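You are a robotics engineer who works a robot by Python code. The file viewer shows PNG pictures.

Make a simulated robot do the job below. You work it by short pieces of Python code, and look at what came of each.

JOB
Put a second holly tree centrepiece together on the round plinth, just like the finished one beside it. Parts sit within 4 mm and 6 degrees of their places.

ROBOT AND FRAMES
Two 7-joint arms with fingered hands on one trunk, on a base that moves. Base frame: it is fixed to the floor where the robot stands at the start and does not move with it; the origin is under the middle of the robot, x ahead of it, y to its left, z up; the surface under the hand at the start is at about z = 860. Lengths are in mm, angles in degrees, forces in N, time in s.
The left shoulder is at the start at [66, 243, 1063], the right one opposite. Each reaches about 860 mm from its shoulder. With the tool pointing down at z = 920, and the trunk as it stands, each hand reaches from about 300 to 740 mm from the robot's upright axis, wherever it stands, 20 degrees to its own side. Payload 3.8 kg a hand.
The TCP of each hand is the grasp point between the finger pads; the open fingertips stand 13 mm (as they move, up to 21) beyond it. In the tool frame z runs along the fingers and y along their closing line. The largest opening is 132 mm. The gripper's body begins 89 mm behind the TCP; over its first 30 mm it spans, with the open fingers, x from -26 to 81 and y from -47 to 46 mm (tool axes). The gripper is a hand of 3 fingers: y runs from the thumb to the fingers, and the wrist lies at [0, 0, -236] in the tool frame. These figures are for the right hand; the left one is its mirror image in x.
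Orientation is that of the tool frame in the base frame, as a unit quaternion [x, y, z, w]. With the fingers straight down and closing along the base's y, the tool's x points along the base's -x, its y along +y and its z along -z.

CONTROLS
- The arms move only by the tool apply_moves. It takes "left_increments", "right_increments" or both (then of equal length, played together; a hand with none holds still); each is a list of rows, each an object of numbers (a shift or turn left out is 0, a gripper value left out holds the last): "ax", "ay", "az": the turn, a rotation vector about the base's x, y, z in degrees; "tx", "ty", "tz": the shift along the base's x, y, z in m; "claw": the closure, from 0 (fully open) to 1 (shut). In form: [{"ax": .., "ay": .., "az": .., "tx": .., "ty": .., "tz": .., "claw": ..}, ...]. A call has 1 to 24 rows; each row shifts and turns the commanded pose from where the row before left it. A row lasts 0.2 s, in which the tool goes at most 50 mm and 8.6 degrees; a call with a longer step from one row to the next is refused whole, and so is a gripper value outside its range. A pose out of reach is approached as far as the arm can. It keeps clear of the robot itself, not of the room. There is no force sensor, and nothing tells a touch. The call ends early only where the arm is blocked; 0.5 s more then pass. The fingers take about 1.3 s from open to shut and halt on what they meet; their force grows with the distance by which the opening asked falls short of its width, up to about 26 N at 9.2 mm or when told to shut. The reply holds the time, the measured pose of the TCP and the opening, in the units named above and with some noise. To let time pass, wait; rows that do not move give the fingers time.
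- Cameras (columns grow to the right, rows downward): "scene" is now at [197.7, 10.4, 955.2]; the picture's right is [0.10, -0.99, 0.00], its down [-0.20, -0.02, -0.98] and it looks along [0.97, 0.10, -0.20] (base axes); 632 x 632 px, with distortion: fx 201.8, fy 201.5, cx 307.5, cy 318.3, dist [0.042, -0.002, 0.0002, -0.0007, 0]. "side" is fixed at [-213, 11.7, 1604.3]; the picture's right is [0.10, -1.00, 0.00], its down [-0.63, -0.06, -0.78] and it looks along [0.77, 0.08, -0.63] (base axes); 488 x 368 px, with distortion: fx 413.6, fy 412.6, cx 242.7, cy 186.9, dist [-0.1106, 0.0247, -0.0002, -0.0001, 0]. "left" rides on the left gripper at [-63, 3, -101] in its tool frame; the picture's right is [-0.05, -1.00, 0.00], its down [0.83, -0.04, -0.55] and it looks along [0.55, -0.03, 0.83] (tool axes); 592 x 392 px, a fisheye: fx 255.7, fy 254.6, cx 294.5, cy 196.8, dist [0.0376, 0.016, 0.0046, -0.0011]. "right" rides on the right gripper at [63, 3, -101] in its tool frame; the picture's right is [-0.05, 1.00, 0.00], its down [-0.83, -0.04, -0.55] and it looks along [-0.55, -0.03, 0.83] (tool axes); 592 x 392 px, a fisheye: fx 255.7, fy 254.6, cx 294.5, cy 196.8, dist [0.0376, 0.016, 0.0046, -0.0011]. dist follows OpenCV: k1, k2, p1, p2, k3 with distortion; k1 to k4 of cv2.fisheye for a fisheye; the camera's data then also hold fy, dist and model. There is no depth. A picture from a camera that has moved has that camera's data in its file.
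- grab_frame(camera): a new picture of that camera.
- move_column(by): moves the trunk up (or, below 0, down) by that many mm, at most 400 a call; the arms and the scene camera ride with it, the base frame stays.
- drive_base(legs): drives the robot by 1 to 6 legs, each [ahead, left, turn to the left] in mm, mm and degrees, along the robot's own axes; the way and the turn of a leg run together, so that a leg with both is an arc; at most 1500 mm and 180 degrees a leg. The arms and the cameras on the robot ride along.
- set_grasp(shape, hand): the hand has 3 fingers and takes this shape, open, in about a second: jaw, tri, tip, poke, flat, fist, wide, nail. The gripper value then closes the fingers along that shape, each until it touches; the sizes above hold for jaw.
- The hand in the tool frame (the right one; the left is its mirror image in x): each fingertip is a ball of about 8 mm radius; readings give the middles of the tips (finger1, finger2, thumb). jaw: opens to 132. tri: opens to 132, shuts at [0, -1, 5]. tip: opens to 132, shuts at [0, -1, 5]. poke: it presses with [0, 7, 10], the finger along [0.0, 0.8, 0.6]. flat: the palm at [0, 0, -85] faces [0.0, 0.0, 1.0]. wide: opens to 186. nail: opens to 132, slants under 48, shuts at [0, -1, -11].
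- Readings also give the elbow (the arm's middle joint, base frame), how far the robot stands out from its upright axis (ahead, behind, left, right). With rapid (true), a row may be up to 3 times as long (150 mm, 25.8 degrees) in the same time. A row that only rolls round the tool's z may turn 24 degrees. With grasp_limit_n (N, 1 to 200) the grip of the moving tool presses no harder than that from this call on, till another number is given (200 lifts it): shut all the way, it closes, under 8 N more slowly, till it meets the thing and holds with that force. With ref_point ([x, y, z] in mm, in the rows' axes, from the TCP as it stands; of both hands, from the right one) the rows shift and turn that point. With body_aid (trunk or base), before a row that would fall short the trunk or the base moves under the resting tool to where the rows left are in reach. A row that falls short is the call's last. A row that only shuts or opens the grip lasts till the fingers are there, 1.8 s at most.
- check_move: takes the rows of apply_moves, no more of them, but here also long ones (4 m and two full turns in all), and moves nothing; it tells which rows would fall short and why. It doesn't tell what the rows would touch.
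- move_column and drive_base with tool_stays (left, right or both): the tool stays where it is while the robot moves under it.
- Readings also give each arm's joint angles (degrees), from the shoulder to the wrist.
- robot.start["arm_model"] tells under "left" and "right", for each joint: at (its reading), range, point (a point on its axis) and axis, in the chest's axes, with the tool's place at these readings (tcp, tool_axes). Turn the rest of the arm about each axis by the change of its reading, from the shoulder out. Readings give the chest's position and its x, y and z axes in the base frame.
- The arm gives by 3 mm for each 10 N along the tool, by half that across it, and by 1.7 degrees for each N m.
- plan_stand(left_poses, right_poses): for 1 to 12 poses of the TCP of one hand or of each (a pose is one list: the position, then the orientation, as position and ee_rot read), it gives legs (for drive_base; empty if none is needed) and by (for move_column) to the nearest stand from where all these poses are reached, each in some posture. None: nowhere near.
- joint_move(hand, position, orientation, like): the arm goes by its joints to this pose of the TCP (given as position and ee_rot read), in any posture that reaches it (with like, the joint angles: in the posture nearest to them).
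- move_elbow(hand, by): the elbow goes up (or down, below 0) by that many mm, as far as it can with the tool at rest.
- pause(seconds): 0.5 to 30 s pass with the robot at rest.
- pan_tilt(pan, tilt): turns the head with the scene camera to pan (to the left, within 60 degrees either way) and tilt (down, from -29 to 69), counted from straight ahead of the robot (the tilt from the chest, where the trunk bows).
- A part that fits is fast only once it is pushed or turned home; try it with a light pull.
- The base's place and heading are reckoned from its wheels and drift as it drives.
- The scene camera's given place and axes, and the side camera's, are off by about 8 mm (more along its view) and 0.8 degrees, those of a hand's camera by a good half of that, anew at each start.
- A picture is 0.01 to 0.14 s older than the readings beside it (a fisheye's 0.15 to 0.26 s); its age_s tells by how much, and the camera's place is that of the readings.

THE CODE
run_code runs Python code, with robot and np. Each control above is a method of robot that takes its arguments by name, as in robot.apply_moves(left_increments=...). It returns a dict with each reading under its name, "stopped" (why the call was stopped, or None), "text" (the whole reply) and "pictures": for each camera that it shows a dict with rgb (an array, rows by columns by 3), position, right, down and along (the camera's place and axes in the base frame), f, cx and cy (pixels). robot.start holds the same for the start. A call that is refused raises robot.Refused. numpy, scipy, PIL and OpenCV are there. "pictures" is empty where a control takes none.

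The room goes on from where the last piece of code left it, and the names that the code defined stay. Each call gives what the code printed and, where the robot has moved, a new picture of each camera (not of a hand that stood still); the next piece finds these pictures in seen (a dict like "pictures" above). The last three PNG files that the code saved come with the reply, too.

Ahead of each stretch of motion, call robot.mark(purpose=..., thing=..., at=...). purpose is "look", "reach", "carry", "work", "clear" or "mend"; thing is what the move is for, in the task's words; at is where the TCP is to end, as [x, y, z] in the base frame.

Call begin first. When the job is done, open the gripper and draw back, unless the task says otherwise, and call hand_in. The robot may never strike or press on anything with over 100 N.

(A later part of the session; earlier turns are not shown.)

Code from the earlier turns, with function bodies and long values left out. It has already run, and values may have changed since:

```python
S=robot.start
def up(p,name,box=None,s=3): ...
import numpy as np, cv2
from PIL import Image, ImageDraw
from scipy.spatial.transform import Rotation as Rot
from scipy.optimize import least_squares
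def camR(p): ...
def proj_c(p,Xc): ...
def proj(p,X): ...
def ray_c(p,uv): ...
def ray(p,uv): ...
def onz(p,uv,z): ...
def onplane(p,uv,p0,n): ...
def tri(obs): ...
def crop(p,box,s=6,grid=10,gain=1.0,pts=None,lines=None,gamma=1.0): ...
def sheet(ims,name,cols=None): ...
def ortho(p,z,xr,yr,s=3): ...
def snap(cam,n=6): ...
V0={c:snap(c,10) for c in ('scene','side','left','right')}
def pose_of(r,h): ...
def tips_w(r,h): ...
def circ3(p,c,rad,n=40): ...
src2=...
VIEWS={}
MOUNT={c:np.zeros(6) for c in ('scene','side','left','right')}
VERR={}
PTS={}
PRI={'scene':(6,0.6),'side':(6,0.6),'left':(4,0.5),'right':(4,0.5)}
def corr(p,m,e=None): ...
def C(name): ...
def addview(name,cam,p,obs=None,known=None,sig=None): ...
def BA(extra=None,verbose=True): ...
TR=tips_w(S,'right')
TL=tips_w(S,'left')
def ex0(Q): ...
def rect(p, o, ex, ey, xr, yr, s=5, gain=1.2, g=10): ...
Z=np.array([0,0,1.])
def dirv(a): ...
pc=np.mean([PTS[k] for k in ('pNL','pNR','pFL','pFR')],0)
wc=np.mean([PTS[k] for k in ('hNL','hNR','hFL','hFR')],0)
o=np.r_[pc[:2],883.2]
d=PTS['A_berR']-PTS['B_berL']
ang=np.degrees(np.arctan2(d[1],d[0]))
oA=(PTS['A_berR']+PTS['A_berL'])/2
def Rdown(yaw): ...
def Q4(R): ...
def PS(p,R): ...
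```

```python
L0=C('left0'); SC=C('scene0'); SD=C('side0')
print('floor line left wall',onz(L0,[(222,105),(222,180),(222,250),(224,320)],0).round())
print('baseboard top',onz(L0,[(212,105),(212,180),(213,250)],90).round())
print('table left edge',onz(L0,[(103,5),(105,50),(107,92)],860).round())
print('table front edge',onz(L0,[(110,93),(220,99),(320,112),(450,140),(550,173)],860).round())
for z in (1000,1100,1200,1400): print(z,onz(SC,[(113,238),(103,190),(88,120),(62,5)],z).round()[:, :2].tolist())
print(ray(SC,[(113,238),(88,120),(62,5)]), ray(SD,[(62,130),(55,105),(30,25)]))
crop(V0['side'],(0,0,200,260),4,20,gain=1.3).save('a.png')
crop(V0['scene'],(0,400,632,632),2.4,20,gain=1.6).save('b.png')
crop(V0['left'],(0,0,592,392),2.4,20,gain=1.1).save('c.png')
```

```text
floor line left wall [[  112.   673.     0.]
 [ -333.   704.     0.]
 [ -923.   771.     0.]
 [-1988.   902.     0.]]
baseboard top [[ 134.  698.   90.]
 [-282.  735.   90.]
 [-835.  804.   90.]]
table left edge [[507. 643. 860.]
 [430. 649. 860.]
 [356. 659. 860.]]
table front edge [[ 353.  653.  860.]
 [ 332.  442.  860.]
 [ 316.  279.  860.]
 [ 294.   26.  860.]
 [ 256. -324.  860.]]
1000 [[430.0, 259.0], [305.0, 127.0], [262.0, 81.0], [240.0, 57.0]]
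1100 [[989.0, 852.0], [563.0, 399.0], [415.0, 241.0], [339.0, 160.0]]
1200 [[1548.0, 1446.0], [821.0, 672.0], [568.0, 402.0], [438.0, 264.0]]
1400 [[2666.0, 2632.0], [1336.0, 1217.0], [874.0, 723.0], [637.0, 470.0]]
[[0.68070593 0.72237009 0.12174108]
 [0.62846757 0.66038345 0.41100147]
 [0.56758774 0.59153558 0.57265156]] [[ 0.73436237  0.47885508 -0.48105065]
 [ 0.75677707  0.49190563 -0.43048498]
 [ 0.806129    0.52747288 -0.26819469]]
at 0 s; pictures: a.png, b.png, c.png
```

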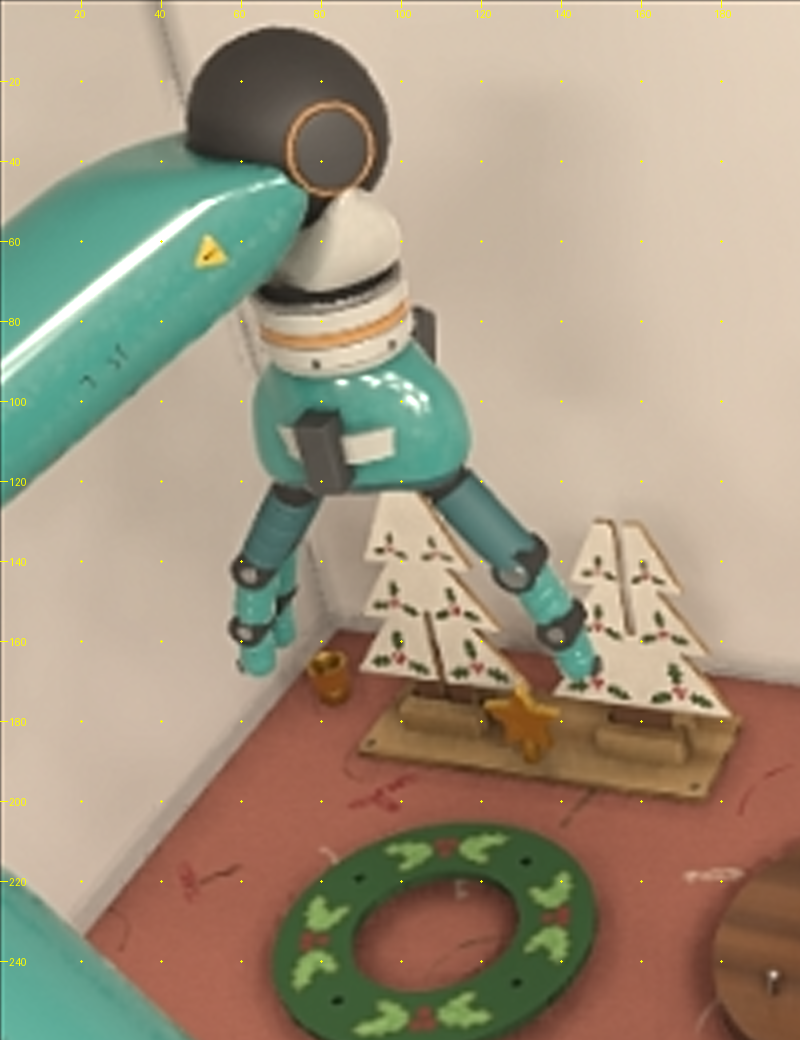

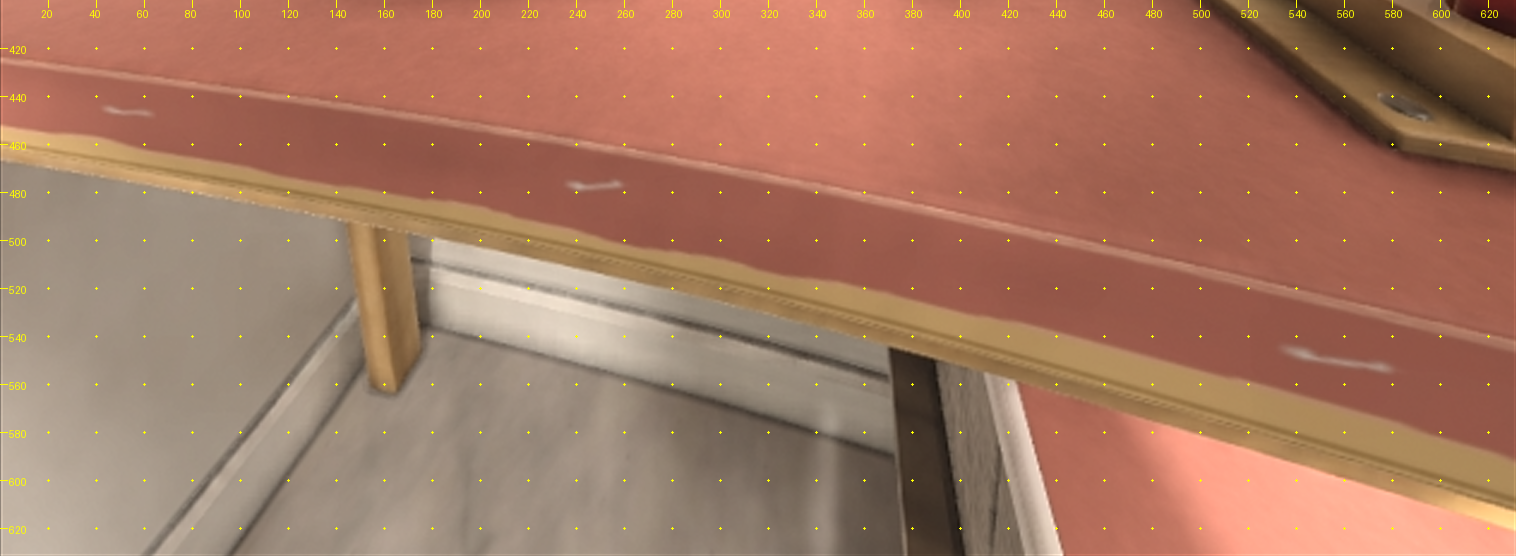

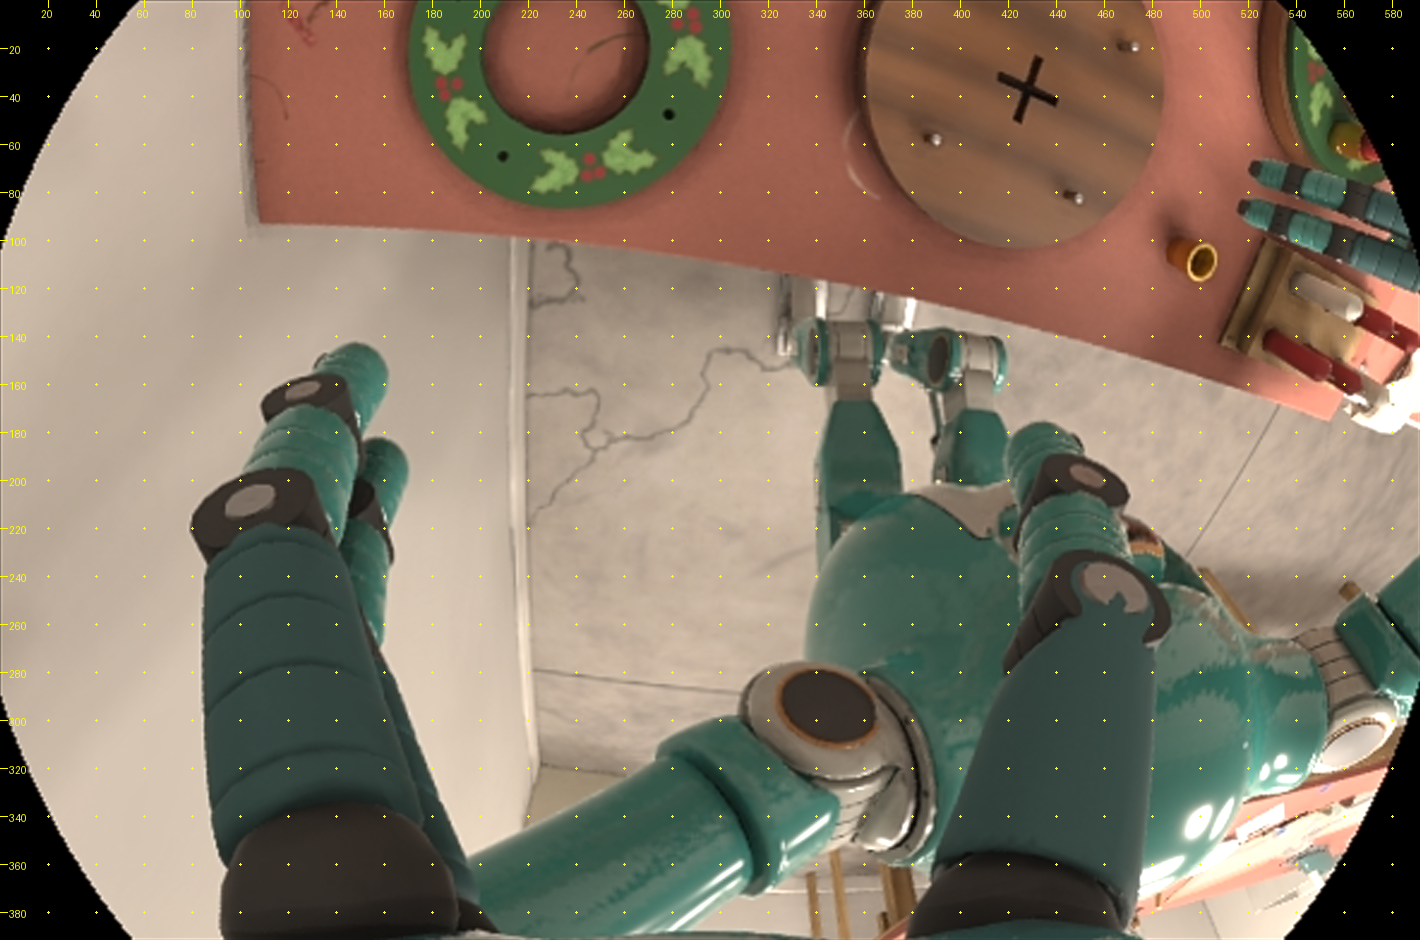

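```python
src3=r'''
AM=robot.start['arm_model']
def fk_c(h,q):
    m=AM[h]; R=np.eye(3); t=np.zeros(3); pts=[]; axs=[]
    for i in range(7):
        a=np.array(m['axis'][i]); a=a/np.linalg.norm(a); p=np.array(m['point'][i])
        pts.append(R@p+t); axs.append(R@a)
        Ri=cv2.Rodrigues(a*np.radians(q[i]-m['at'][i]))[0]
        t=R@(p-Ri@p)+t; R=R@Ri
    return R@np.array(m['tcp'])+t,R@np.array(m['tool_axes']).T,np.array(pts),np.array(axs)
def chest(r): return np.array(r['chest position'],float),np.array(r['chest axes'],float).T
def fk(h,q,ch):
    p,R,pts,axs=fk_c(h,q); c,Rc=ch
    return c+Rc@p,Rc@R,c+pts@Rc.T,axs@Rc.T
def ik(h,p,R,q0,ch,it=60,center=0.02):
    lim=np.array(AM[h]['range']); q=np.array(q0,float); mid=lim.mean(1); half=(lim[:,1]-lim[:,0])/2
    for k in range(it):
        pp,RR,pts,axs=fk(h,q,ch)
        e=np.r_[(np.array(p)-pp)/300,Rot.from_matrix(R@RR.T).as_rotvec()]
        J=np.r_[np.cross(axs,pp-pts).T/300,axs.T]
        u=(q-mid)/half
        g=-np.sign(u)*np.abs(u)**7*center*5*(k<it-12)
        W=np.ones(7)
        for _ in range(2):
            Jw=J*W; Ji=Jw.T@np.linalg.inv(Jw@Jw.T+1e-4*np.eye(6))
            dq=W*(Ji@e+(np.eye(7)-Ji@Jw)@g)
            W=np.where(((q>=lim[:,1]-1e-6)&(dq>0))|((q<=lim[:,0]+1e-6)&(dq<0)),0,W)
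        n=np.abs(dq).max()
        if n>0.3: dq*=0.3/n
        q=np.clip(q+np.degrees(dq),lim[:,0],lim[:,1])
    pp,RR,pts,axs=fk(h,q,ch)
    err=np.linalg.norm(p-pp)+5*np.degrees(np.linalg.norm(Rot.from_matrix(R@RR.T).as_rotvec()))
    return q,err,pts[3],np.minimum(q-lim[:,0],lim[:,1]-q).min()
def Rtool(h,az,tilt,roll=0):
    # tool z tilted by tilt from straight down toward azimuth az; roll 0: camera on the upper/forward side, closing line level
    z=np.sin(np.radians(tilt))*dirv(az)-np.cos(np.radians(tilt))*Z
    cam=np.cos(np.radians(tilt))*dirv(az)+np.sin(np.radians(tilt))*Z
    x=cam if h=='right' else -cam
    R=np.array([x,np.cross(z,x),z]).T
    return R@Rot.from_euler('z',roll,degrees=True).as_matrix()
'''
open('kin.py','w').write(src3); exec(src3)
CH=chest(S)
for h in ('left','right'):
    p,R,pts,axs=fk(h,S[h+'_joint angles'],CH); print(p.round(1),pts.round().tolist())
print(Rtool('left',0,0).round(2),Rtool('right',180,0).round(2))
rng=np.random.default_rng(0)
def sols(h,p,R,ch,n=10):
    lim=np.array(AM[h]['range']); out=[]
    for k in range(n):
        q0=S[h+'_joint angles'] if k==0 else np.r_[rng.uniform(40,140),rng.uniform(10,110),rng.uniform(-90,60),70,rng.uniform(-120,120),(-1)**k*60,rng.uniform(-120,120)]
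        q,e,el,mg=ik(h,np.array(p,float),R,q0,ch,40)
        if e<1: out.append((q,el,mg))
    best={}
    for q,el,mg in out:
        s=np.sign(q[5])
        if s not in best or mg>best[s][2]: best[s]=(q,el,mg)
    return [(b[0].round().astype(int).tolist(),b[1].round().astype(int).tolist(),round(b[2])) for b in best.values()]
for name,p,az,tilts in [('A pick',[654,328,1020],84,(0,30,45,60)),('A place',[461,131,1020],-9.6,(0,30,45,60)),('B pick',[670,478,1060],84,(30,45,60,75)),('B hi',[461,131,1220],-99.6,(30,45,60,75)),('B lo',[461,131,1030],-99.6,(30,45,60,75)),('cup4',[694,581,885],10,(30,45))]:
    for t in tilts: print(name,t,sols('left',p,Rtool('left',az,t),CH,6))
```

```text
[ 359.9  324.6 1169. ] [[60.0, 174.0, 1067.0], [67.0, 242.0, 1065.0], [82.0, 318.0, 1123.0], [140.0, 479.0, 1273.0], [215.0, 444.0, 1329.0], [359.0, 324.0, 1405.0], [360.0, 324.0, 1350.0]]
[436.8 -53.2 988.7] [[60.0, -174.0, 1067.0], [89.0, -235.0, 1083.0], [179.0, -270.0, 1089.0], [397.0, -328.0, 1114.0], [430.0, -242.0, 1153.0], [437.0, -53.0, 1225.0], [437.0, -53.0, 1170.0]]
[[-1.  0.  0.]
 [ 0.  1.  0.]
 [ 0.  0. -1.]] [[-1.  0.  0.]
 [ 0.  1.  0.]
 [ 0.  0. -1.]]
A pick 0 [([135, 18, 104, 43, -101, -103, 141], [396, 196, 1184], 12), ([124, 58, -73, 43, -87, 107, 8], [371, 369, 1170], 8)]
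A pick 30 [([124, -1, 76, 58, -98, -97, 139], [388, 110, 1104], 18), ([146, 49, -127, 58, -73, 91, 19], [361, 310, 1247], 20)]
A pick 45 [([114, -6, 61, 62, -98, -95, 141], [379, 94, 1051], 17), ([133, -9, 101, 62, 50, 77, -31], [361, 62, 1129], 14)]
A pick 60 [([102, -5, 40, 63, -94, -97, 144], [373, 109, 991], 18), ([100, -3, 35, 63, 90, 99, -36], [376, 119, 985], 16)]
A place 0 [([125, 65, -67, 106, 111, -102, 153], [349, 399, 1184], 13), ([129, 66, -73, 106, -67, 99, -28], [342, 400, 1201], 16)]
A place 30 [([114, 71, -52, 133, -94, 96, -12], [328, 441, 1154], 11), ([-6, 144, 58, 125, 102, -59, 161], [215, 411, 1295], 3)]
A place 45 [([-6, 141, 58, 138, -103, 58, 2], [210, 428, 1286], 6), ([92, 58, -28, 144, 64, -114, 167], [355, 416, 1046], 0)]
A place 60 []
B pick 30 [([119, 28, 52, 34, -70, -103, 139], [408, 265, 1132], 12), ([135, 57, -107, 35, -92, 96, -6], [365, 354, 1206], 19)]
B pick 45 [([113, 17, 52, 50, 98, 94, -46], [412, 214, 1079], 21), ([114, 16, 56, 50, -87, -92, 134], [412, 208, 1084], 23)]
B pick 60 [([104, 12, 44, 58, -86, -88, 136], [405, 197, 1023], 27), ([135, 58, -114, 59, -115, 99, 15], [363, 360, 1202], 16)]
B pick 75 [([96, 9, 37, 63, -92, -82, 141], [392, 195, 974], 31), ([101, 4, 52, 63, 75, 73, -38], [392, 161, 993], 27)]
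B hi 30 [([139, 70, -63, 79, 136, -104, 51], [311, 412, 1241], 11)]
B hi 45 [([115, 66, -30, 82, -49, 104, -122], [340, 423, 1161], 11), ([114, 64, -26, 82, 128, -106, 60], [347, 417, 1154], 9)]
B hi 60 [([101, 64, -13, 87, -48, 97, -120], [344, 433, 1100], 18), ([102, 67, -19, 87, 135, -94, 57], [333, 444, 1113], 21)]
B hi 75 [([-31, 132, 74, 82, 8, 75, -166], [228, 469, 1222], 6), ([88, 55, 2, 91, 130, -91, 62], [349, 422, 1031], 24)]
B lo 30 [([101, 74, -43, 106, -60, 89, -127], [315, 464, 1113], 26), ([162, -11, 126, 106, -103, -111, -61], [281, 25, 1251], 4)]
B lo 45 [([-36, 134, 71, 96, -23, 65, -162], [242, 464, 1211], 10), ([79, 61, -13, 105, 116, -96, 54], [318, 453, 1009], 19)]
B lo 60 [([156, 84, -137, 105, 2, 59, 172], [247, 469, 1244], 0), ([70, 68, -14, 104, 129, -81, 42], [282, 485, 1003], 34)]
B lo 75 [([60, 52, 1, 102, 126, -85, 42], [275, 450, 917], 30), ([125, 90, -107, 104, 6, 61, 168], [250, 500, 1173], 4)]
cup4 30 [([99, 34, 76, 50, -35, -84, 47], [390, 338, 1022], 31), ([117, 36, 113, 50, 106, 68, -145], [401, 320, 1103], 27)]
cup4 45 [([60, 56, 17, 68, -140, 73, -94], [268, 467, 934], 24), ([60, 77, -17, 68, 66, -55, 101], [235, 519, 1014], 60)]
at 0 s; pictures: none, as the robot has not moved
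```

```python
fc=(PTS['fc2']+PTS['fc3'])/2; print(fc)
o=np.r_[fc[:2],883.2]
sheet([rect(C('right0'),o,dirv(-90),dirv(0),(-110,110),(-110,110),3.4,gain=2.2),rect(C('side0'),o,dirv(-90),dirv(0),(-110,110),(-110,110),3.4,gain=1.8)],'a.png')
```

```text
[ 574.56270298 -168.91948535  990.0195806 ]
at 0 s; pictures: a.png
```

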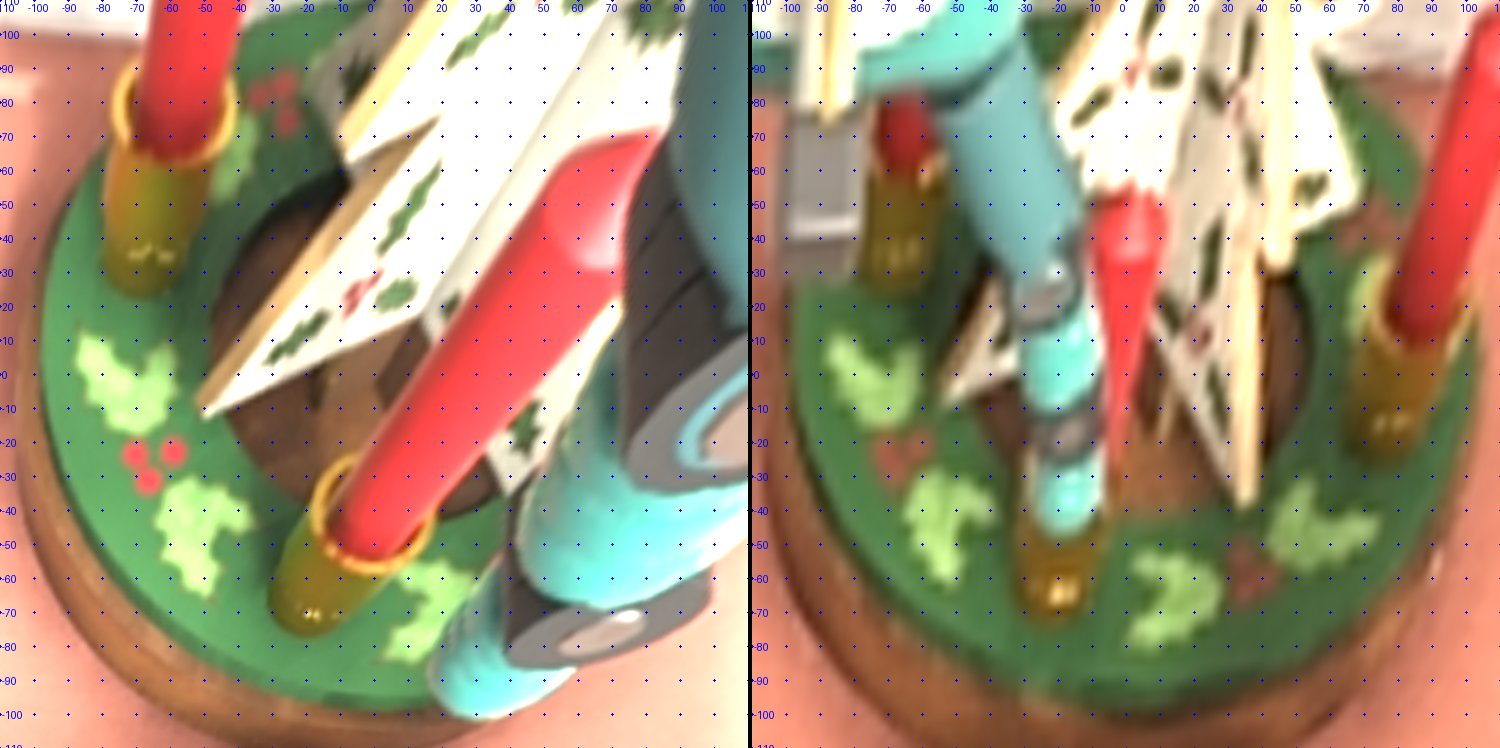

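```python
def unwrap(p,c,a0,a1,gain=2.0,s=5):
    th=np.radians(np.arange(a0,a1,0.14)); 
    prof=[(r,883.2) for r in np.arange(95,105,1/s)]+[(105,z) for z in np.arange(883.2,858,-1/s)]
    X=np.array([[c[0]+r*np.cos(th),c[1]+r*np.sin(th),np.full_like(th,z)] for r,z in prof]).transpose(0,2,1)
    uv=proj(p,X.reshape(-1,3)).astype(np.float32).reshape(X.shape[:2]+(2,))
    im=cv2.remap(np.ascontiguousarray(p['rgb']).astype(np.float32),uv[...,0],uv[...,1],cv2.INTER_CUBIC)
    I=Image.fromarray(np.clip(im*gain,0,255).astype(np.uint8)); D=ImageDraw.Draw(I)
    for a in range(a0,a1,10): D.text(((a-a0)/0.14,0),str(a),fill=(255,255,0))
    return I
sheet([unwrap(C('scene0'),pc,110,290),unwrap(C('side0'),pc,110,290),unwrap(C('right0'),pc,170,350),unwrap(C('scene0'),fc,70,250),unwrap(C('side0'),fc,70,250),unwrap(C('right0'),fc,70,250)],'a.png',1)
```

```text
at 0 s; pictures: a.png
```

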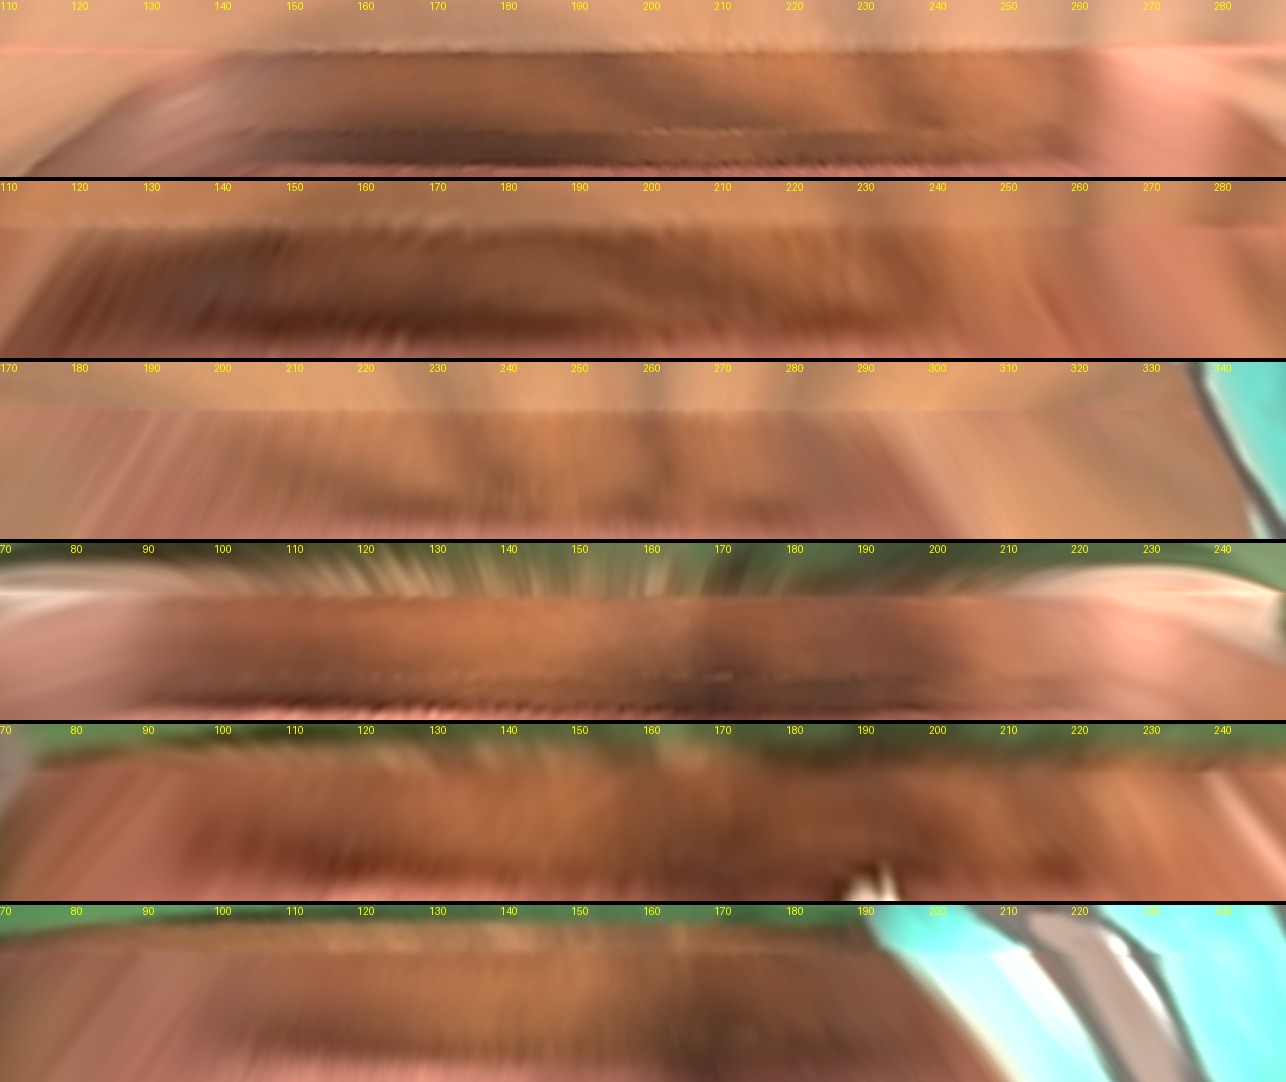

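```python
src4=r'''
from scipy.spatial.transform import Slerp
from scipy.ndimage import gaussian_filter1d
def mkrows(h,wps,v=40,w=7.0,blend=25,n=None,start=None):
    # wps: list of (p,R or None,claw or None); flowing path with rounded corners, eased ends
    p0,R0,c0=start or CMD[h]; Ps=[np.array(p0,float)]; Rs=[R0]; cs=[c0]
    for wp in wps:
        wp=tuple(wp)+(None,)*(3-len(wp))
        Ps.append(Ps[-1] if wp[0] is None else np.array(wp[0],float)); Rs.append(Rs[-1] if wp[1] is None else wp[1]); cs.append(cs[-1] if wp[2] is None else wp[2])
    Ps=np.array(Ps); RR=Rot.from_matrix(np.array(Rs))
    T=[0]
    for i in range(1,len(Ps)):
        T.append(T[-1]+max(np.linalg.norm(Ps[i]-Ps[i-1])/v,np.degrees((RR[i]*RR[i-1].inv()).magnitude())/w,abs(cs[i]-cs[i-1])/0.16,1e-3))
    T=np.array(T); tt=np.linspace(0,T[-1],600)
    PP=np.stack([np.interp(tt,T,Ps[:,k]) for k in range(3)],1); QQ=Slerp(T,RR)(tt).as_quat()
    for i in range(1,len(QQ)):
        if QQ[i]@QQ[i-1]<0: QQ[i]*=-1
    if len(wps)>1 and blend>0:
        sg=min(blend/v/2/(tt[1]-tt[0]),100)
        def sm(A):
            pad=np.r_[2*A[0]-A[:0:-1],A,2*A[-1]-A[-2::-1]]
            return gaussian_filter1d(pad,sg,axis=0)[len(A)-1:2*len(A)-1]
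        PP=sm(PP); QQ=sm(QQ)
    if n is None: n=int(np.ceil(T[-1]))+(2 if T[-1]>2 else (1 if T[-1]>0.6 else 0))
    wt=np.ones(n)
    if n>=5: wt[0]=wt[-1]=0.35; wt[1]=wt[-2]=0.75
    elif n>=3: wt[0]=wt[-1]=0.55
    s=np.cumsum(wt)/wt.sum()*T[-1]
    P2=np.stack([np.interp(s,tt,PP[:,k]) for k in range(3)],1); P2[-1]=Ps[-1]
    Q2=np.stack([np.interp(s,tt,QQ[:,k]) for k in range(4)],1); R2=Rot.from_quat(Q2).as_matrix(); R2[-1]=Rs[-1]
    c2=np.interp(s,T,cs); c2[-1]=cs[-1]
    rows=[]; pp,Rp=Ps[0],Rs[0]
    for p,R,c in zip(P2,R2,c2):
        d=(p-pp)/1000; a=np.degrees(Rot.from_matrix(R@Rp.T).as_rotvec())
        rows.append(dict(tx=float(d[0]),ty=float(d[1]),tz=float(d[2]),ax=float(a[0]),ay=float(a[1]),az=float(a[2]),claw=float(np.clip(c,0,1)))); pp,Rp=p,R
    return rows,[(p,R,c) for p,R,c in zip(P2,R2,c2)]
def report(r,hs):
    print('t',r.get('clock'),'stopped',r['stopped'])
    for h in hs:
        p,R=pose_of(r,h); e=np.degrees(Rot.from_matrix(R@CMD[h][1].T).as_rotvec())
        print(h,p,'err',(p-CMD[h][0]).round(1),e.round(2),'w',r[h+'_grip_width'],'tips',r[h+'_fingertips'],'q',r[h+'_joint angles'],'elbow',r[h+'_elbow'])
    print('chest',r['chest position'],r['chest axes'][0],'base',r['robot x, y, heading'],'out',r['stands out'])
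def go(left=None,right=None,v=40,w=7.0,blend=25,n=None,quiet=False,**kw):
    global LAST
    W={h:x for h,x in (('left',left),('right',right)) if x}
    n=n or max(len(mkrows(h,x,v,w,blend)[0]) for h,x in W.items())
    RW={h:mkrows(h,x,v,w,blend,n) for h,x in W.items()}
    for i in range(0,n,24):
        r=robot.apply_moves(**{h+'_increments':RW[h][0][i:i+24] for h in W},**kw); LAST=r
        for h in W: CMD[h]=RW[h][1][min(i+24,n)-1]
        if r['stopped']: print(r['text']); break
    if not quiet or r['stopped']: report(r,W)
    return r
def chk(h,wps,v=40,w=7.0,blend=25):
    rows,ps=mkrows(h,wps,v,w,blend)
    if len(rows)>24: rows,ps=mkrows(h,wps,v,w,blend,n=24)
    print(len(rows),robot.check_move(**{h+'_increments':rows})['text'])
def grip(h,c,**kw):
    global LAST
    r=robot.apply_moves(**{h+'_increments':[dict(claw=float(c))]},**kw); CMD[h]=(CMD[h][0],CMD[h][1],c); LAST=r; report(r,[h]); return r
def simpath(h,wps,r=None,q0=None,ch=None,start=None,**k):
    r=r or LAST; q=np.array(q0 if q0 is not None else r[h+'_joint angles']); ch=ch or chest(r)
    rows,ps=mkrows(h,wps,start=start,**k)
    for i,(p,R,c) in enumerate(ps):
        q,e,el,mg=ik(h,p,R,q,ch,20,center=0.01)
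        if i%3==0 or i==len(ps)-1 or e>1: print(i,p.round(),q.round(),'e%.1f'%e,el.round(),round(mg))
    return q
def mark(purpose,thing,at): robot.mark(purpose=purpose,thing=thing,at=[float(round(a,1)) for a in at])
'''
open('mv.py','w').write(src4); exec(src4)
LAST=S
CMD={'left':(np.array(S['left_position']),Rdown(0),0.),'right':(np.array(S['right_position']),Rdown(0),0.)}
def sq_fit(Ps,rad=75):
    Ps=np.array(Ps); c=Ps.mean(0); z=((Ps[:,0]-c[0])+1j*(Ps[:,1]-c[1]))
    a=np.degrees(np.angle(-(z**4).sum()))/4
    return c,a,np.abs(z).mean()
pc,pa,pr=sq_fit([PTS[k] for k in ('pNL','pNR','pFL','pFR')]); wc,wa,wr=sq_fit([PTS[k] for k in ('hNL','hNR','hFL','hFR')])
print(pc,pa,pr,wc,wa,wr)
g=wc+75*dirv(wa+90); g[2]=877
wp=[(g+[0,0,75],Rdown(wa),0.42)]
chk('left',wp); simpath('left',wp)
mark('reach','wreath',g)
r=go(left=wp)
print(r['text'])
```

```text
[460.94631728 131.00558495 898.9939974 ] -9.63023319353286 74.88130034273392 [453.6988195  414.40304694 875.1574376 ] 14.236388330691286 74.863754953484
10 every row is in reach
left fingertips at the last pose, as now bent (base frame): [[429.0, 561.0, 947.0], [405.0, 555.0, 947.0], [454.0, 414.0, 948.0]]
0 [ 362.  332. 1158.] [ 22. 128.  41.  98. -46. 111. -51.] e0.0 [ 138.  484. 1268.] 4
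3 [ 388.  386. 1086.] [ 24. 119.  31. 102. -57. 107. -52.] e0.0 [ 138.  516. 1222.] 8
6 [ 416.  446. 1007.] [ 21. 111.  23. 101. -68. 101. -56.] e0.0 [ 139.  538. 1176.] 14
9 [435. 487. 952.] [ 15. 111.  16.  96. -71.  91. -61.] e0.0 [ 141.  538. 1173.] 24
t 2.5 stopped None
left [435.2 485.8 950.9] err [-0.1 -1.3 -1.1] [ 0.23  0.03 -0.23] w 79.3 tips [[-12.2, 46.7, 4.5], [11.7, 47.7, 4.9], [-0.1, -49.4, 4.0]] q [7.5, 111.7, 23.6, 95.1, -70.5, 91.0, -60.6] elbow [141.6, 535.2, 1172.1]
chest [42.0, -0.3, 1075.8] [0.8929, 0.0, -0.4503] base [-1.1, -0.1, -0.2] out [521.0, 280.0, 607.0, 394.0]
clock: 2.5
left_position: [435.2, 485.8, 950.9]
left_ee_rot: [-0.122, 0.993, 0.002, 0.0]
left_grip_width: 79.3
left_shape: jaw
left_fingertips: [[-12.2, 46.7, 4.5], [11.7, 47.7, 4.9], [-0.1, -49.4, 4.0]]
left_joint angles: [7.5, 111.7, 23.6, 95.1, -70.5, 91.0, -60.6]
left_elbow: [141.6, 535.2, 1172.1]
right_position: [435.8, -53.2, 987.0]
right_ee_rot: [0.001, 1.0, 0.0, 0.001]
right_grip_width: 132.0
right_shape: jaw
right_fingertips: [[11.1, 73.7, 4.8], [-12.1, 73.7, 5.1], [-0.8, -74.4, 3.8]]
right_joint angles: [113.2, 46.6, -51.4, 106.8, 100.5, -110.9, -2.1]
right_elbow: [392.8, -328.0, 1112.0]
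left joints allow a turn about the tool's z of: [110.0, -230.0]
trunk travel left (down, up): [-375.0, 107.0]
robot x, y, heading: [-1.1, -0.1, -0.2]
stands out: [521.0, 280.0, 607.0, 394.0]
chest position: [42.0, -0.3, 1075.8]
chest axes: [[0.8929, 0.0, -0.4503], [0.0, 1.0, 0.0], [0.4503, 0.0, 0.8929]]
head pan, tilt: [5.8, 11.8]
at 2 s; pictures: scene, left, side
```

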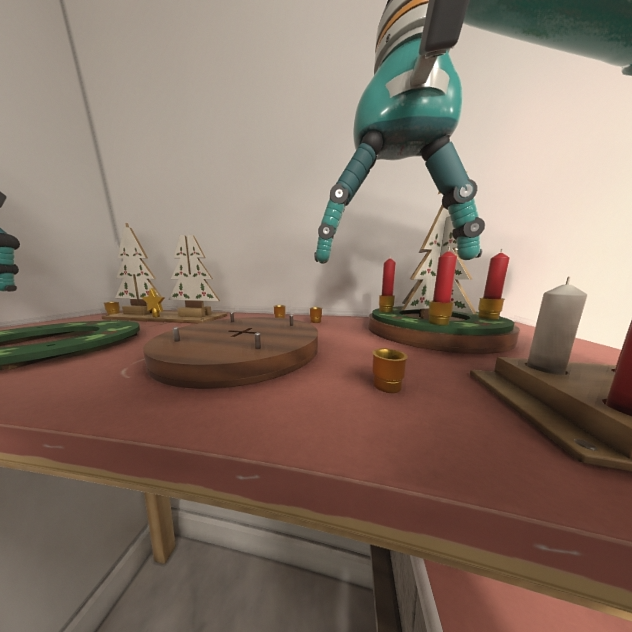

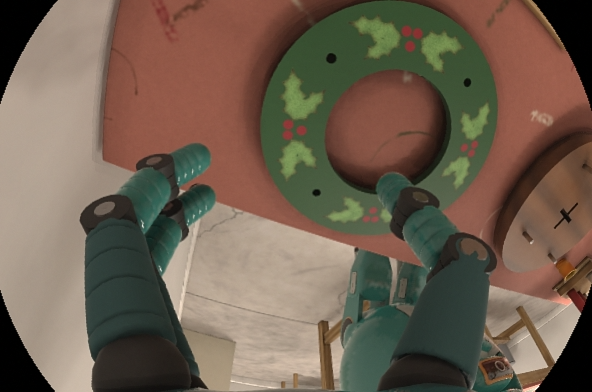

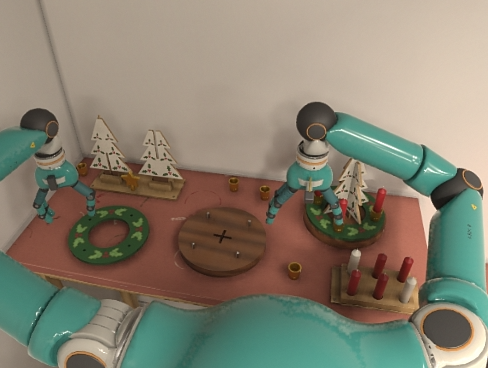

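```python
def blob(p,uv,rad,feat='dark',it=3):
    im=p['rgb'].astype(np.float32); u,v=uv
    if feat=='dark': F=-im[...,1]
    elif feat=='darkall': F=-im.sum(2)
    elif feat=='red': F=im[...,0]-im[...,1]
    elif feat=='bright': F=im.sum(2)
    for _ in range(it):
        x0,y0=int(round(u)),int(round(v)); R=int(rad*1.5+2)
        ys,xs=np.mgrid[max(y0-R,0):min(y0+R+1,F.shape[0]),max(x0-R,0):min(x0+R+1,F.shape[1])]
        f=F[ys,xs]; d=np.hypot(xs-u,ys-v)
        bg=np.median(f[(d>rad)&(d<=rad*1.5+1)]); pk=np.percentile(f[d<=rad],97)
        w=np.clip((f-bg)/(pk-bg+1e-6)-0.2,0,0.6)*(d<=rad)
        u,v=(w*xs).sum()/w.sum(),(w*ys).sum()/w.sum()
    return (float(u),float(v))
def cur(cam,p): return corr(p,MOUNT[cam])
def tiles(p,pts,name,w=14,s=9,gain=1.3,cols=5,lines=None):
    ims=[]
    for k,uv in pts.items():
        I=crop(p,(int(uv[0])-w,int(uv[1])-w,int(uv[0])+w,int(uv[1])+w),s,10,gain=gain,pts=[uv[:2]],lines=lines); ImageDraw.Draw(I).text((30,I.height-14),k,fill=(255,255,255)); ims.append(I)
    sheet(ims,name,min(cols,len(ims)))
L1=snap('left'); SD1=snap('side',10); SC1=snap('scene',10); print(L1['position'],seen['left']['position'])
c=cur('left',L1)
pred={k:proj(c,PTS[k])[0] for k in ('hFL','hFR','hNL','pNL','pNR','pFL','pFR','cross')}
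print(pred)
ob={k:blob(L1,pred[k],r) for k,r in (('hFL',8),('hFR',7),('hNL',6))}; print(ob)
tiles(L1,pred,'a.png',cols=4,w=16,s=10)
crop(SD1,(70,105,190,205),11,gain=1.2).save('b.png')
crop(L1,(165,130,415,230),6,gain=1.3,lines=[circ3(c,t,8) for t in tips_w(LAST,'left')]).save('c.png')
```

```text
[ 493.3  504.1 1051.8] [ 493.3  504.1 1051.8]
{'hFL': array([331.94752139,  57.20548294]), 'hFR': array([468.15679436,  82.30149931]), 'hNL': array([317.57251502, 191.2895653 ]), 'pNL': array([532.32627892, 240.68516585]), 'pNR': array([555.92734477, 260.69177367]), 'pFL': array([594.46719545, 171.91937766]), 'pFR': array([608.78171931, 206.45888066]), 'cross': array([566.37842456, 214.76527241])}
{'hFL': (330.8561152631715, 57.855245432101505), 'hFR': (466.9217335842347, 82.10569416816318), 'hNL': (316.0584824627875, 192.18643254763336)}
at 2 s; pictures: a.png, b.png, c.png
```

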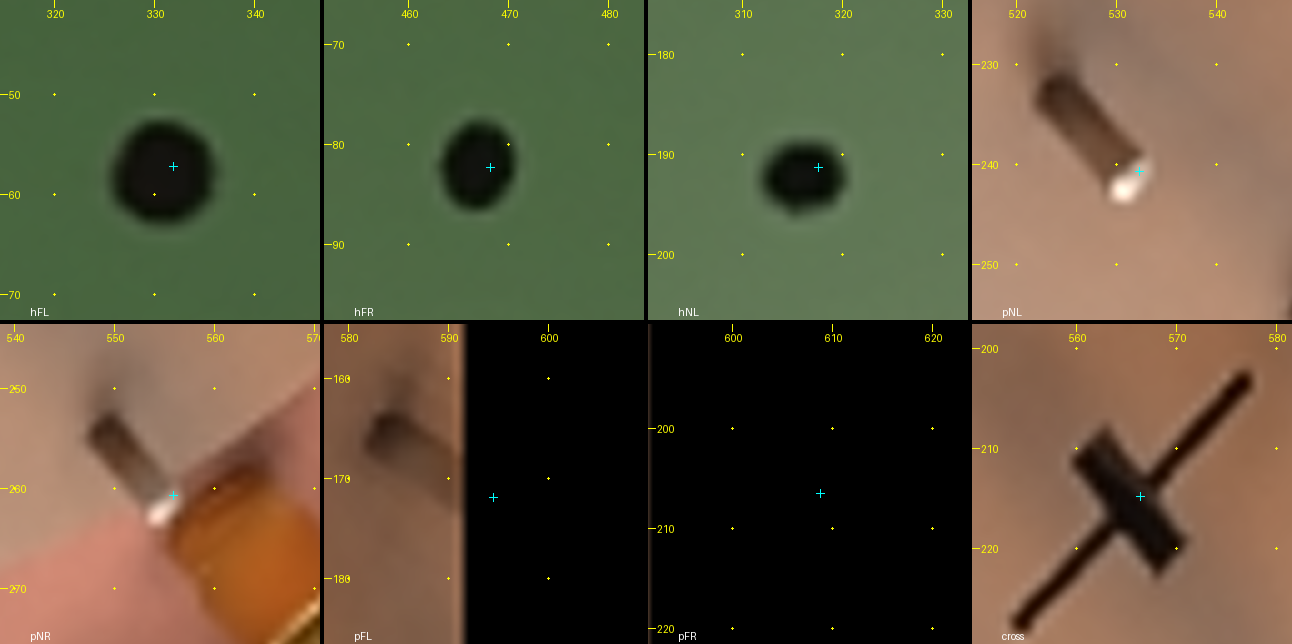

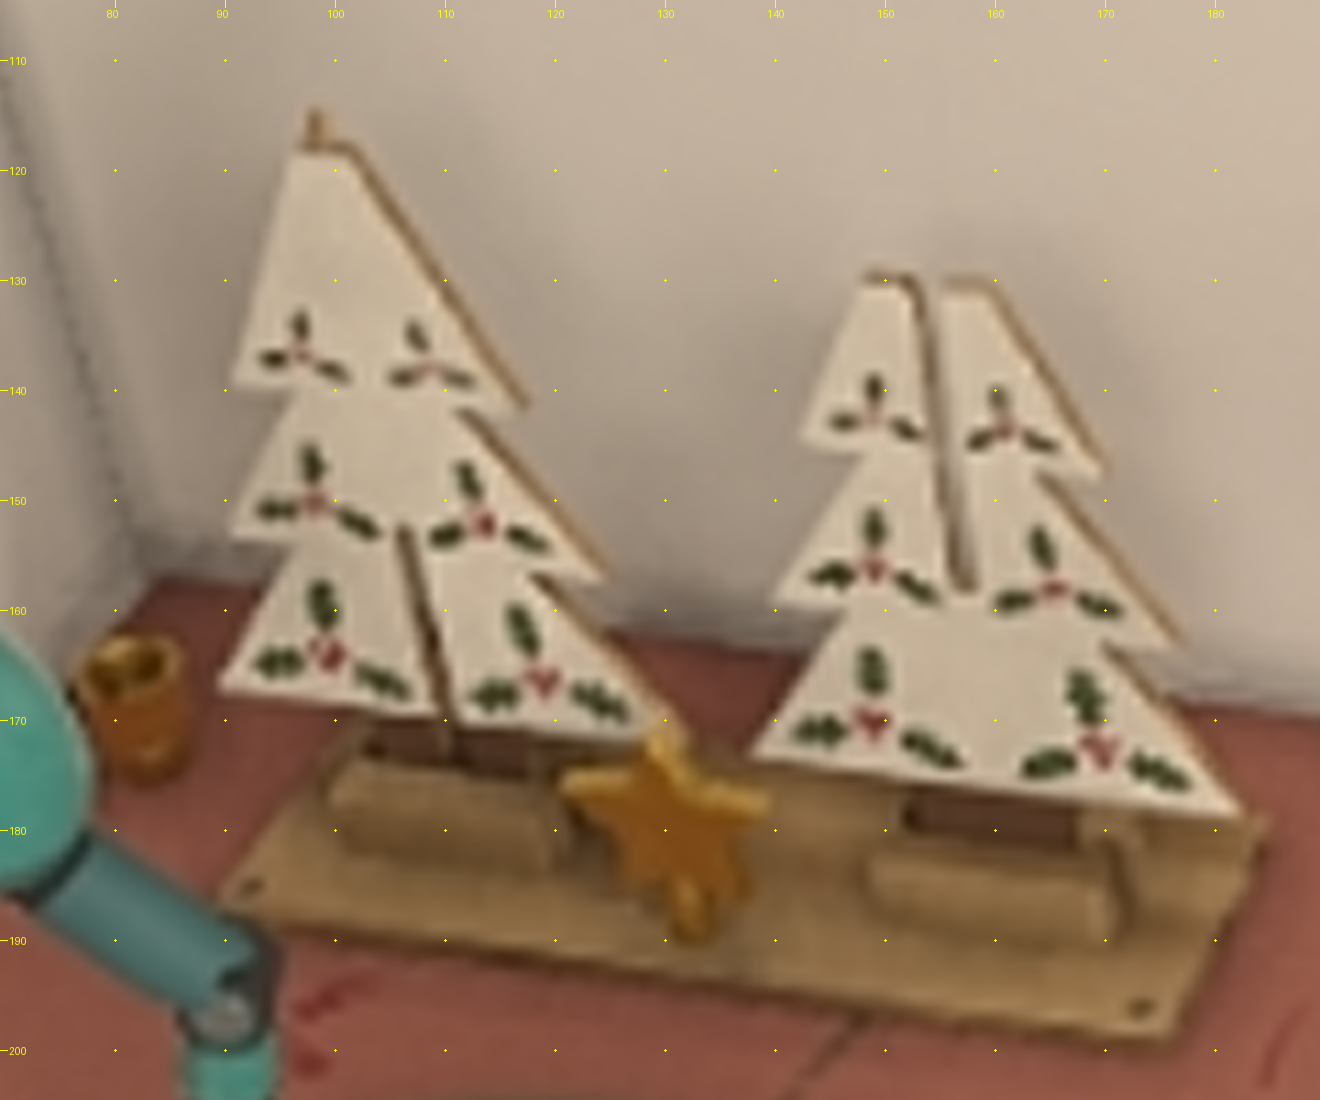

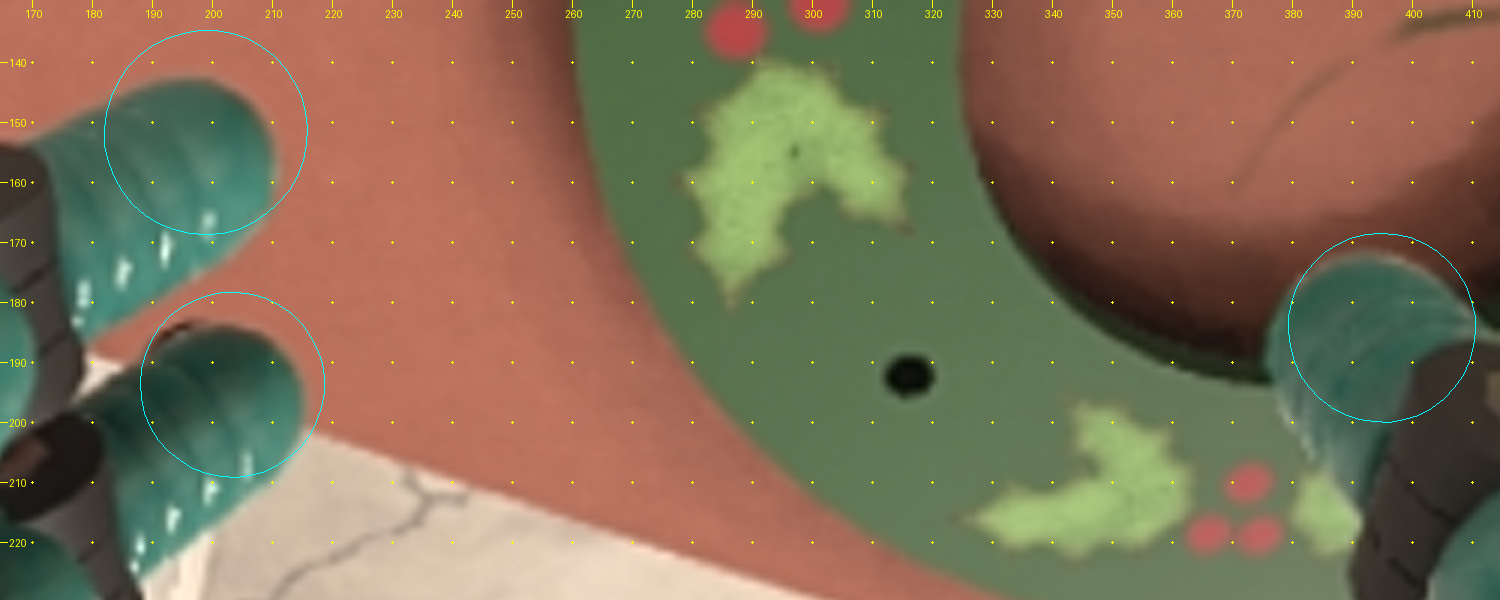

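```python
ob.update(pNL=(531.5,241.7,0.6),pNR=(555.0,261.5,0.6),cross=(565.5,215.5,0.4))
for k in ('hFL','hFR','hNL'): ob[k]=ob[k][:2]+(0.25,)
addview('left1','left',L1,ob)
for n in ('left0','right0'):
    VIEWS[n]['known']=[(a[0],a[1],a[2],3.0) for a in VIEWS[n]['known']]
for n in ('scene0',): VIEWS[n]['known']=[(a[0],a[1],a[2],1.5) for a in VIEWS[n]['known']]
# berries on the panels: 1 low, 2 middle, 3 top ; L/R as seen from the robot
bs=dict(A1L=(149,170.3),A1R=(169.5,172.8),A2L=(149,156.2),A2R=(165.4,158),A3L=(149,142.4),A3R=(161,143.5),B1L=(99.3,164.2),B1R=(118.7,166.5),B2L=(98.2,150.2),B2R=(113.4,152.2),B3L=(97,137),B3R=(108.7,138.2))
bc=dict(A1L=(180.3,292.7),A1R=(203.5,293.1),A2L=(180.7,272.4),A2R=(198.6,272.4),A3L=(180.7,252.3),A3R=(194.2,252.3),B1L=(125.8,292),B2L=(125,272),B2R=(141.6,272.2),B3L=(124,252.7),B3R=(136.4,252.7))
def redc(p,uv,rad):
    im=p['rgb']; F=(im[...,0]-im[...,1])/(im.sum(2)+30)
    q=dict(rgb=np.stack([F,0*F,0*F],2)); return blob(q,uv,rad,'red')
for k in bs: 
    a=redc(SD1,bs[k],2.5); VIEWS['side0']['obs'][k]=a+(0.35,)
for k in bc:
    a=redc(SC1,bc[k],2.8); VIEWS['scene0']['obs'][k]=a+(0.3,)
print({k:np.round(np.array(VIEWS['side0']['obs'][k][:2])-bs[k],1).tolist() for k in bs})
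print({k:np.round(np.array(VIEWS['scene0']['obs'][k][:2])-bc[k],1).tolist() for k in bc})
for n in ('side0','scene0','right0'):
    o=VIEWS[n]['obs']
    if n=='right0': o['A1R']=o['A_berR']; o['A1L']=o['A_berL']
    for k in ('A_berR','A_berL','B_berL','A_br','brd'): o.pop(k,None)
VIEWS['side0']['obs']['peg']=(98.2,114.7,0.5); VIEWS['scene0']['obs']['peg']=(126.3,222.7,0.5)
for k,r_ in (('hNL',4),('hNR',4)): VIEWS['left0']['obs'][k]=blob(V0['left'],VIEWS['left0']['obs'][k][:2],r_)+(0.25,)
for k in ('hNL','hNR','hFL','hFR'): VIEWS['side0']['obs'][k]=blob(V0['side'],VIEWS['side0']['obs'][k][:2],2.5)+(0.25,)
def sq_res(Q,ks,s=0.1):
    Ps=np.array([Q[k] for k in ks]); c=Ps.mean(0); z=(Ps[:,0]-c[0])+1j*(Ps[:,1]-c[1]); e=1j**np.arange(4)
    a=(z/e).mean(); d=z-a*e
    return list(d.real/s)+list(d.imag/s)+list((Ps[:,2]-c[2])/s),abs(a)
def ex0(Q):
    r1,a1=sq_res(Q,('pFL','pNL','pNR','pFR')); r2,a2=sq_res(Q,('hFL','hNL','hNR','hFR'))
    z=[Q[k][2] for k in ('cup1','cup2','cup3','cup4')]
    c=np.mean([Q[k] for k in ('pFL','pNL','pNR','pFR')],0)
    return r1+r2+[(a1-a2)/0.05]+list((z-np.mean(z))/0.3)+list((Q['cross']-c)[:2]/0.1)
BA(ex0)
pc,pa,pr=sq_fit([PTS[k] for k in ('pNL','pNR','pFL','pFR')]); wc,wa,wr=sq_fit([PTS[k] for k in ('hNL','hNR','hFL','hFR')])
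print(pc,pa,pr,wc,wa,wr)
```

```text
{'A1L': [-0.1, -0.1], 'A1R': [-0.0, -0.1], 'A2L': [-0.0, 0.0], 'A2R': [-0.1, 0.2], 'A3L': [-0.1, -0.3], 'A3R': [-0.0, 0.1], 'B1L': [0.2, -0.1], 'B1R': [0.2, -0.1], 'B2L': [-0.1, -0.0], 'B2R': [0.1, 0.0], 'B3L': [-0.4, -0.5], 'B3R': [-0.7, 0.0]}
{'A1L': [0.1, 0.1], 'A1R': [-0.1, 0.1], 'A2L': [-0.1, 0.0], 'A2R': [0.0, 0.0], 'A3L': [-0.1, 0.0], 'A3R': [0.1, -0.1], 'B1L': [-0.0, -0.3], 'B2L': [-0.0, -0.0], 'B2R': [0.1, 0.1], 'B3L': [-0.1, 0.3], 'B3R': [-0.2, 0.3]}
scene [-3.55 -3.79  0.97 -0.09  0.1   0.21] +- [0.94 0.93 0.91 0.17 0.17 0.14]
side [-3.16 -0.04 -3.32 -0.69  0.01 -0.07] +- [2.83 2.73 1.67 0.17 0.17 0.11]
left [-0.82  0.44 -0.57 -0.31  0.42 -0.31] +- [0.97 0.92 1.   0.16 0.15 0.13]
right [-0.41  5.71  4.59 -0.14  0.23  0.39] +- [0.8  0.94 0.94 0.23 0.17 0.17]
pNL [417.3 192.2 899. ] +- [0.7 0.6 0.8]
pNR [399.8  87.7 899. ] +- [0.7 0.6 0.8]
pFL [521.9 174.7 899. ] +- [0.8 0.6 0.8]
pFR [504.4  70.1 899. ] +- [0.8 0.6 0.8]
cross [460.9 131.2 883.2] +- [0.8 0.6 0.8]
cup1 [377.1 -41.9 889.6] +- [0.8 0.6 0.8]
cup2 [641.1  39.6 889.7] +- [1.7 0.8 0.9]
cup3 [668.4 128.6 889.6] +- [2.3 1.1 0.9]
cup4 [692.9 581.5 889.6] +- [2.5 2.4 0.9]
hNR [415.1 350.1 875.2] +- [0.8 0.7 0.9]
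hFL [491.4 479.2 875.2] +- [1.  0.9 0.9]
hFR [517.7 376.4 875.2] +- [0.9 0.8 0.9]
star [627.1 404.9 931.1] +- [2.7 2.7 1.7]
fc1 [ 501.2 -144.1  989.3] +- [2.6 1.5 1.1]
fc2 [ 549.7 -239.5  990. ] +- [2.8 2.  1.3]
fc3 [599.7 -98.1 990.1] +- [3.4 1.2 1.3]
w1 [ 384.  -168.5  950.4] +- [1.1 1.2 1. ]
A1L [651.8 359.2 919.6] +- [1.7 1.5 1.1]
A1R [647.1 300.1 919.6] +- [1.6 1.3 1.1]
A2L [653.9 352.9 966.1] +- [2.  1.4 1.1]
A2R [649.1 306.9 966.3] +- [2.  1.3 1. ]
A3L [ 655.6  347.4 1010.5] +- [1.9 1.4 1. ]
A3R [ 652.6  313.5 1010.2] +- [1.9 1.3 1. ]
B1L [666.7 508.2 919.3] +- [2.2 2.  1.3]
B2L [668.6 502.2 966.4] +- [2.1 1.9 1.2]
B2R [663.4 455.8 966. ] +- [2.  1.8 1.1]
B3L [ 670.7  497.5 1010. ] +- [2.  1.8 1.1]
B3R [ 666.1  462.9 1009.8] +- [2.  1.7 1.1]
peg [ 673.   479.  1076.6] +- [2.3 2.  1.3]
hNL [388.7 452.8 875.3] +- [1.  0.8 0.9]
scene0 rms 0.25 [0.0, 0.01, 0.01, 0.0, 0.0, -0.0] []
side0 rms 0.12 [-0.0, 0.0, 0.0, -0.0, 0.0, 0.0] []
right0 rms 0.23 [0.05, -0.01, -0.01, 0.02, -0.01, -0.01] []
left0 rms 0.78 [-0.04, 0.12, 0.04, 0.0, 0.04, -0.0] []
left1 rms 0.11 [0.06, -0.11, -0.04, -0.0, -0.03, 0.02] []
[460.87078717 131.18228149 899.01317047] -9.509558885461843 74.97789236854763 [453.22114521 414.60926858 875.24245699] 14.396298069346486 74.98089898424303
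at 2 s; pictures: none, as the robot has not moved
```

```python
g=wc+75.5*dirv(wa+90); g[2]=876.8
e=pose_of(LAST,'left')[0]-CMD['left'][0]
r=go(left=[(g-0.7*e,Rdown(wa+0.15),0.48)],v=22)
L2=snap('left',4)
c=cur('left',L2); print({k:(proj(c,PTS[k])[0]-blob(L2,proj(c,PTS[k])[0],r_)).round(1) for k,r_ in (('hFL',12),('hFR',8))})
crop(snap('scene',4),(0,290,160,400),8,gain=1.5).save('a.png')
```

```text
t 4.2 stopped None
left [435.4 488.4 877.2] err [ 0.9 -0.2 -0.4] [0.11 0.01 0.04] w 68.4 tips [[-12.1, 41.6, 5.0], [12.1, 41.6, 4.8], [-0.1, -42.4, 4.1]] q [0.7, 113.3, 16.7, 98.5, -70.8, 76.6, -60.3] elbow [145.5, 536.9, 1173.6]
chest [42.1, -0.4, 1075.8] [0.8929, 0.0, -0.4503] base [-1.1, -0.1, -0.2] out [520.0, 280.0, 606.0, 394.0]
{'hFL': array([-1.5,  1.9]), 'hFR': array([-2. ,  0.9])}
at 4 s; pictures: scene, left, side, a.png
```

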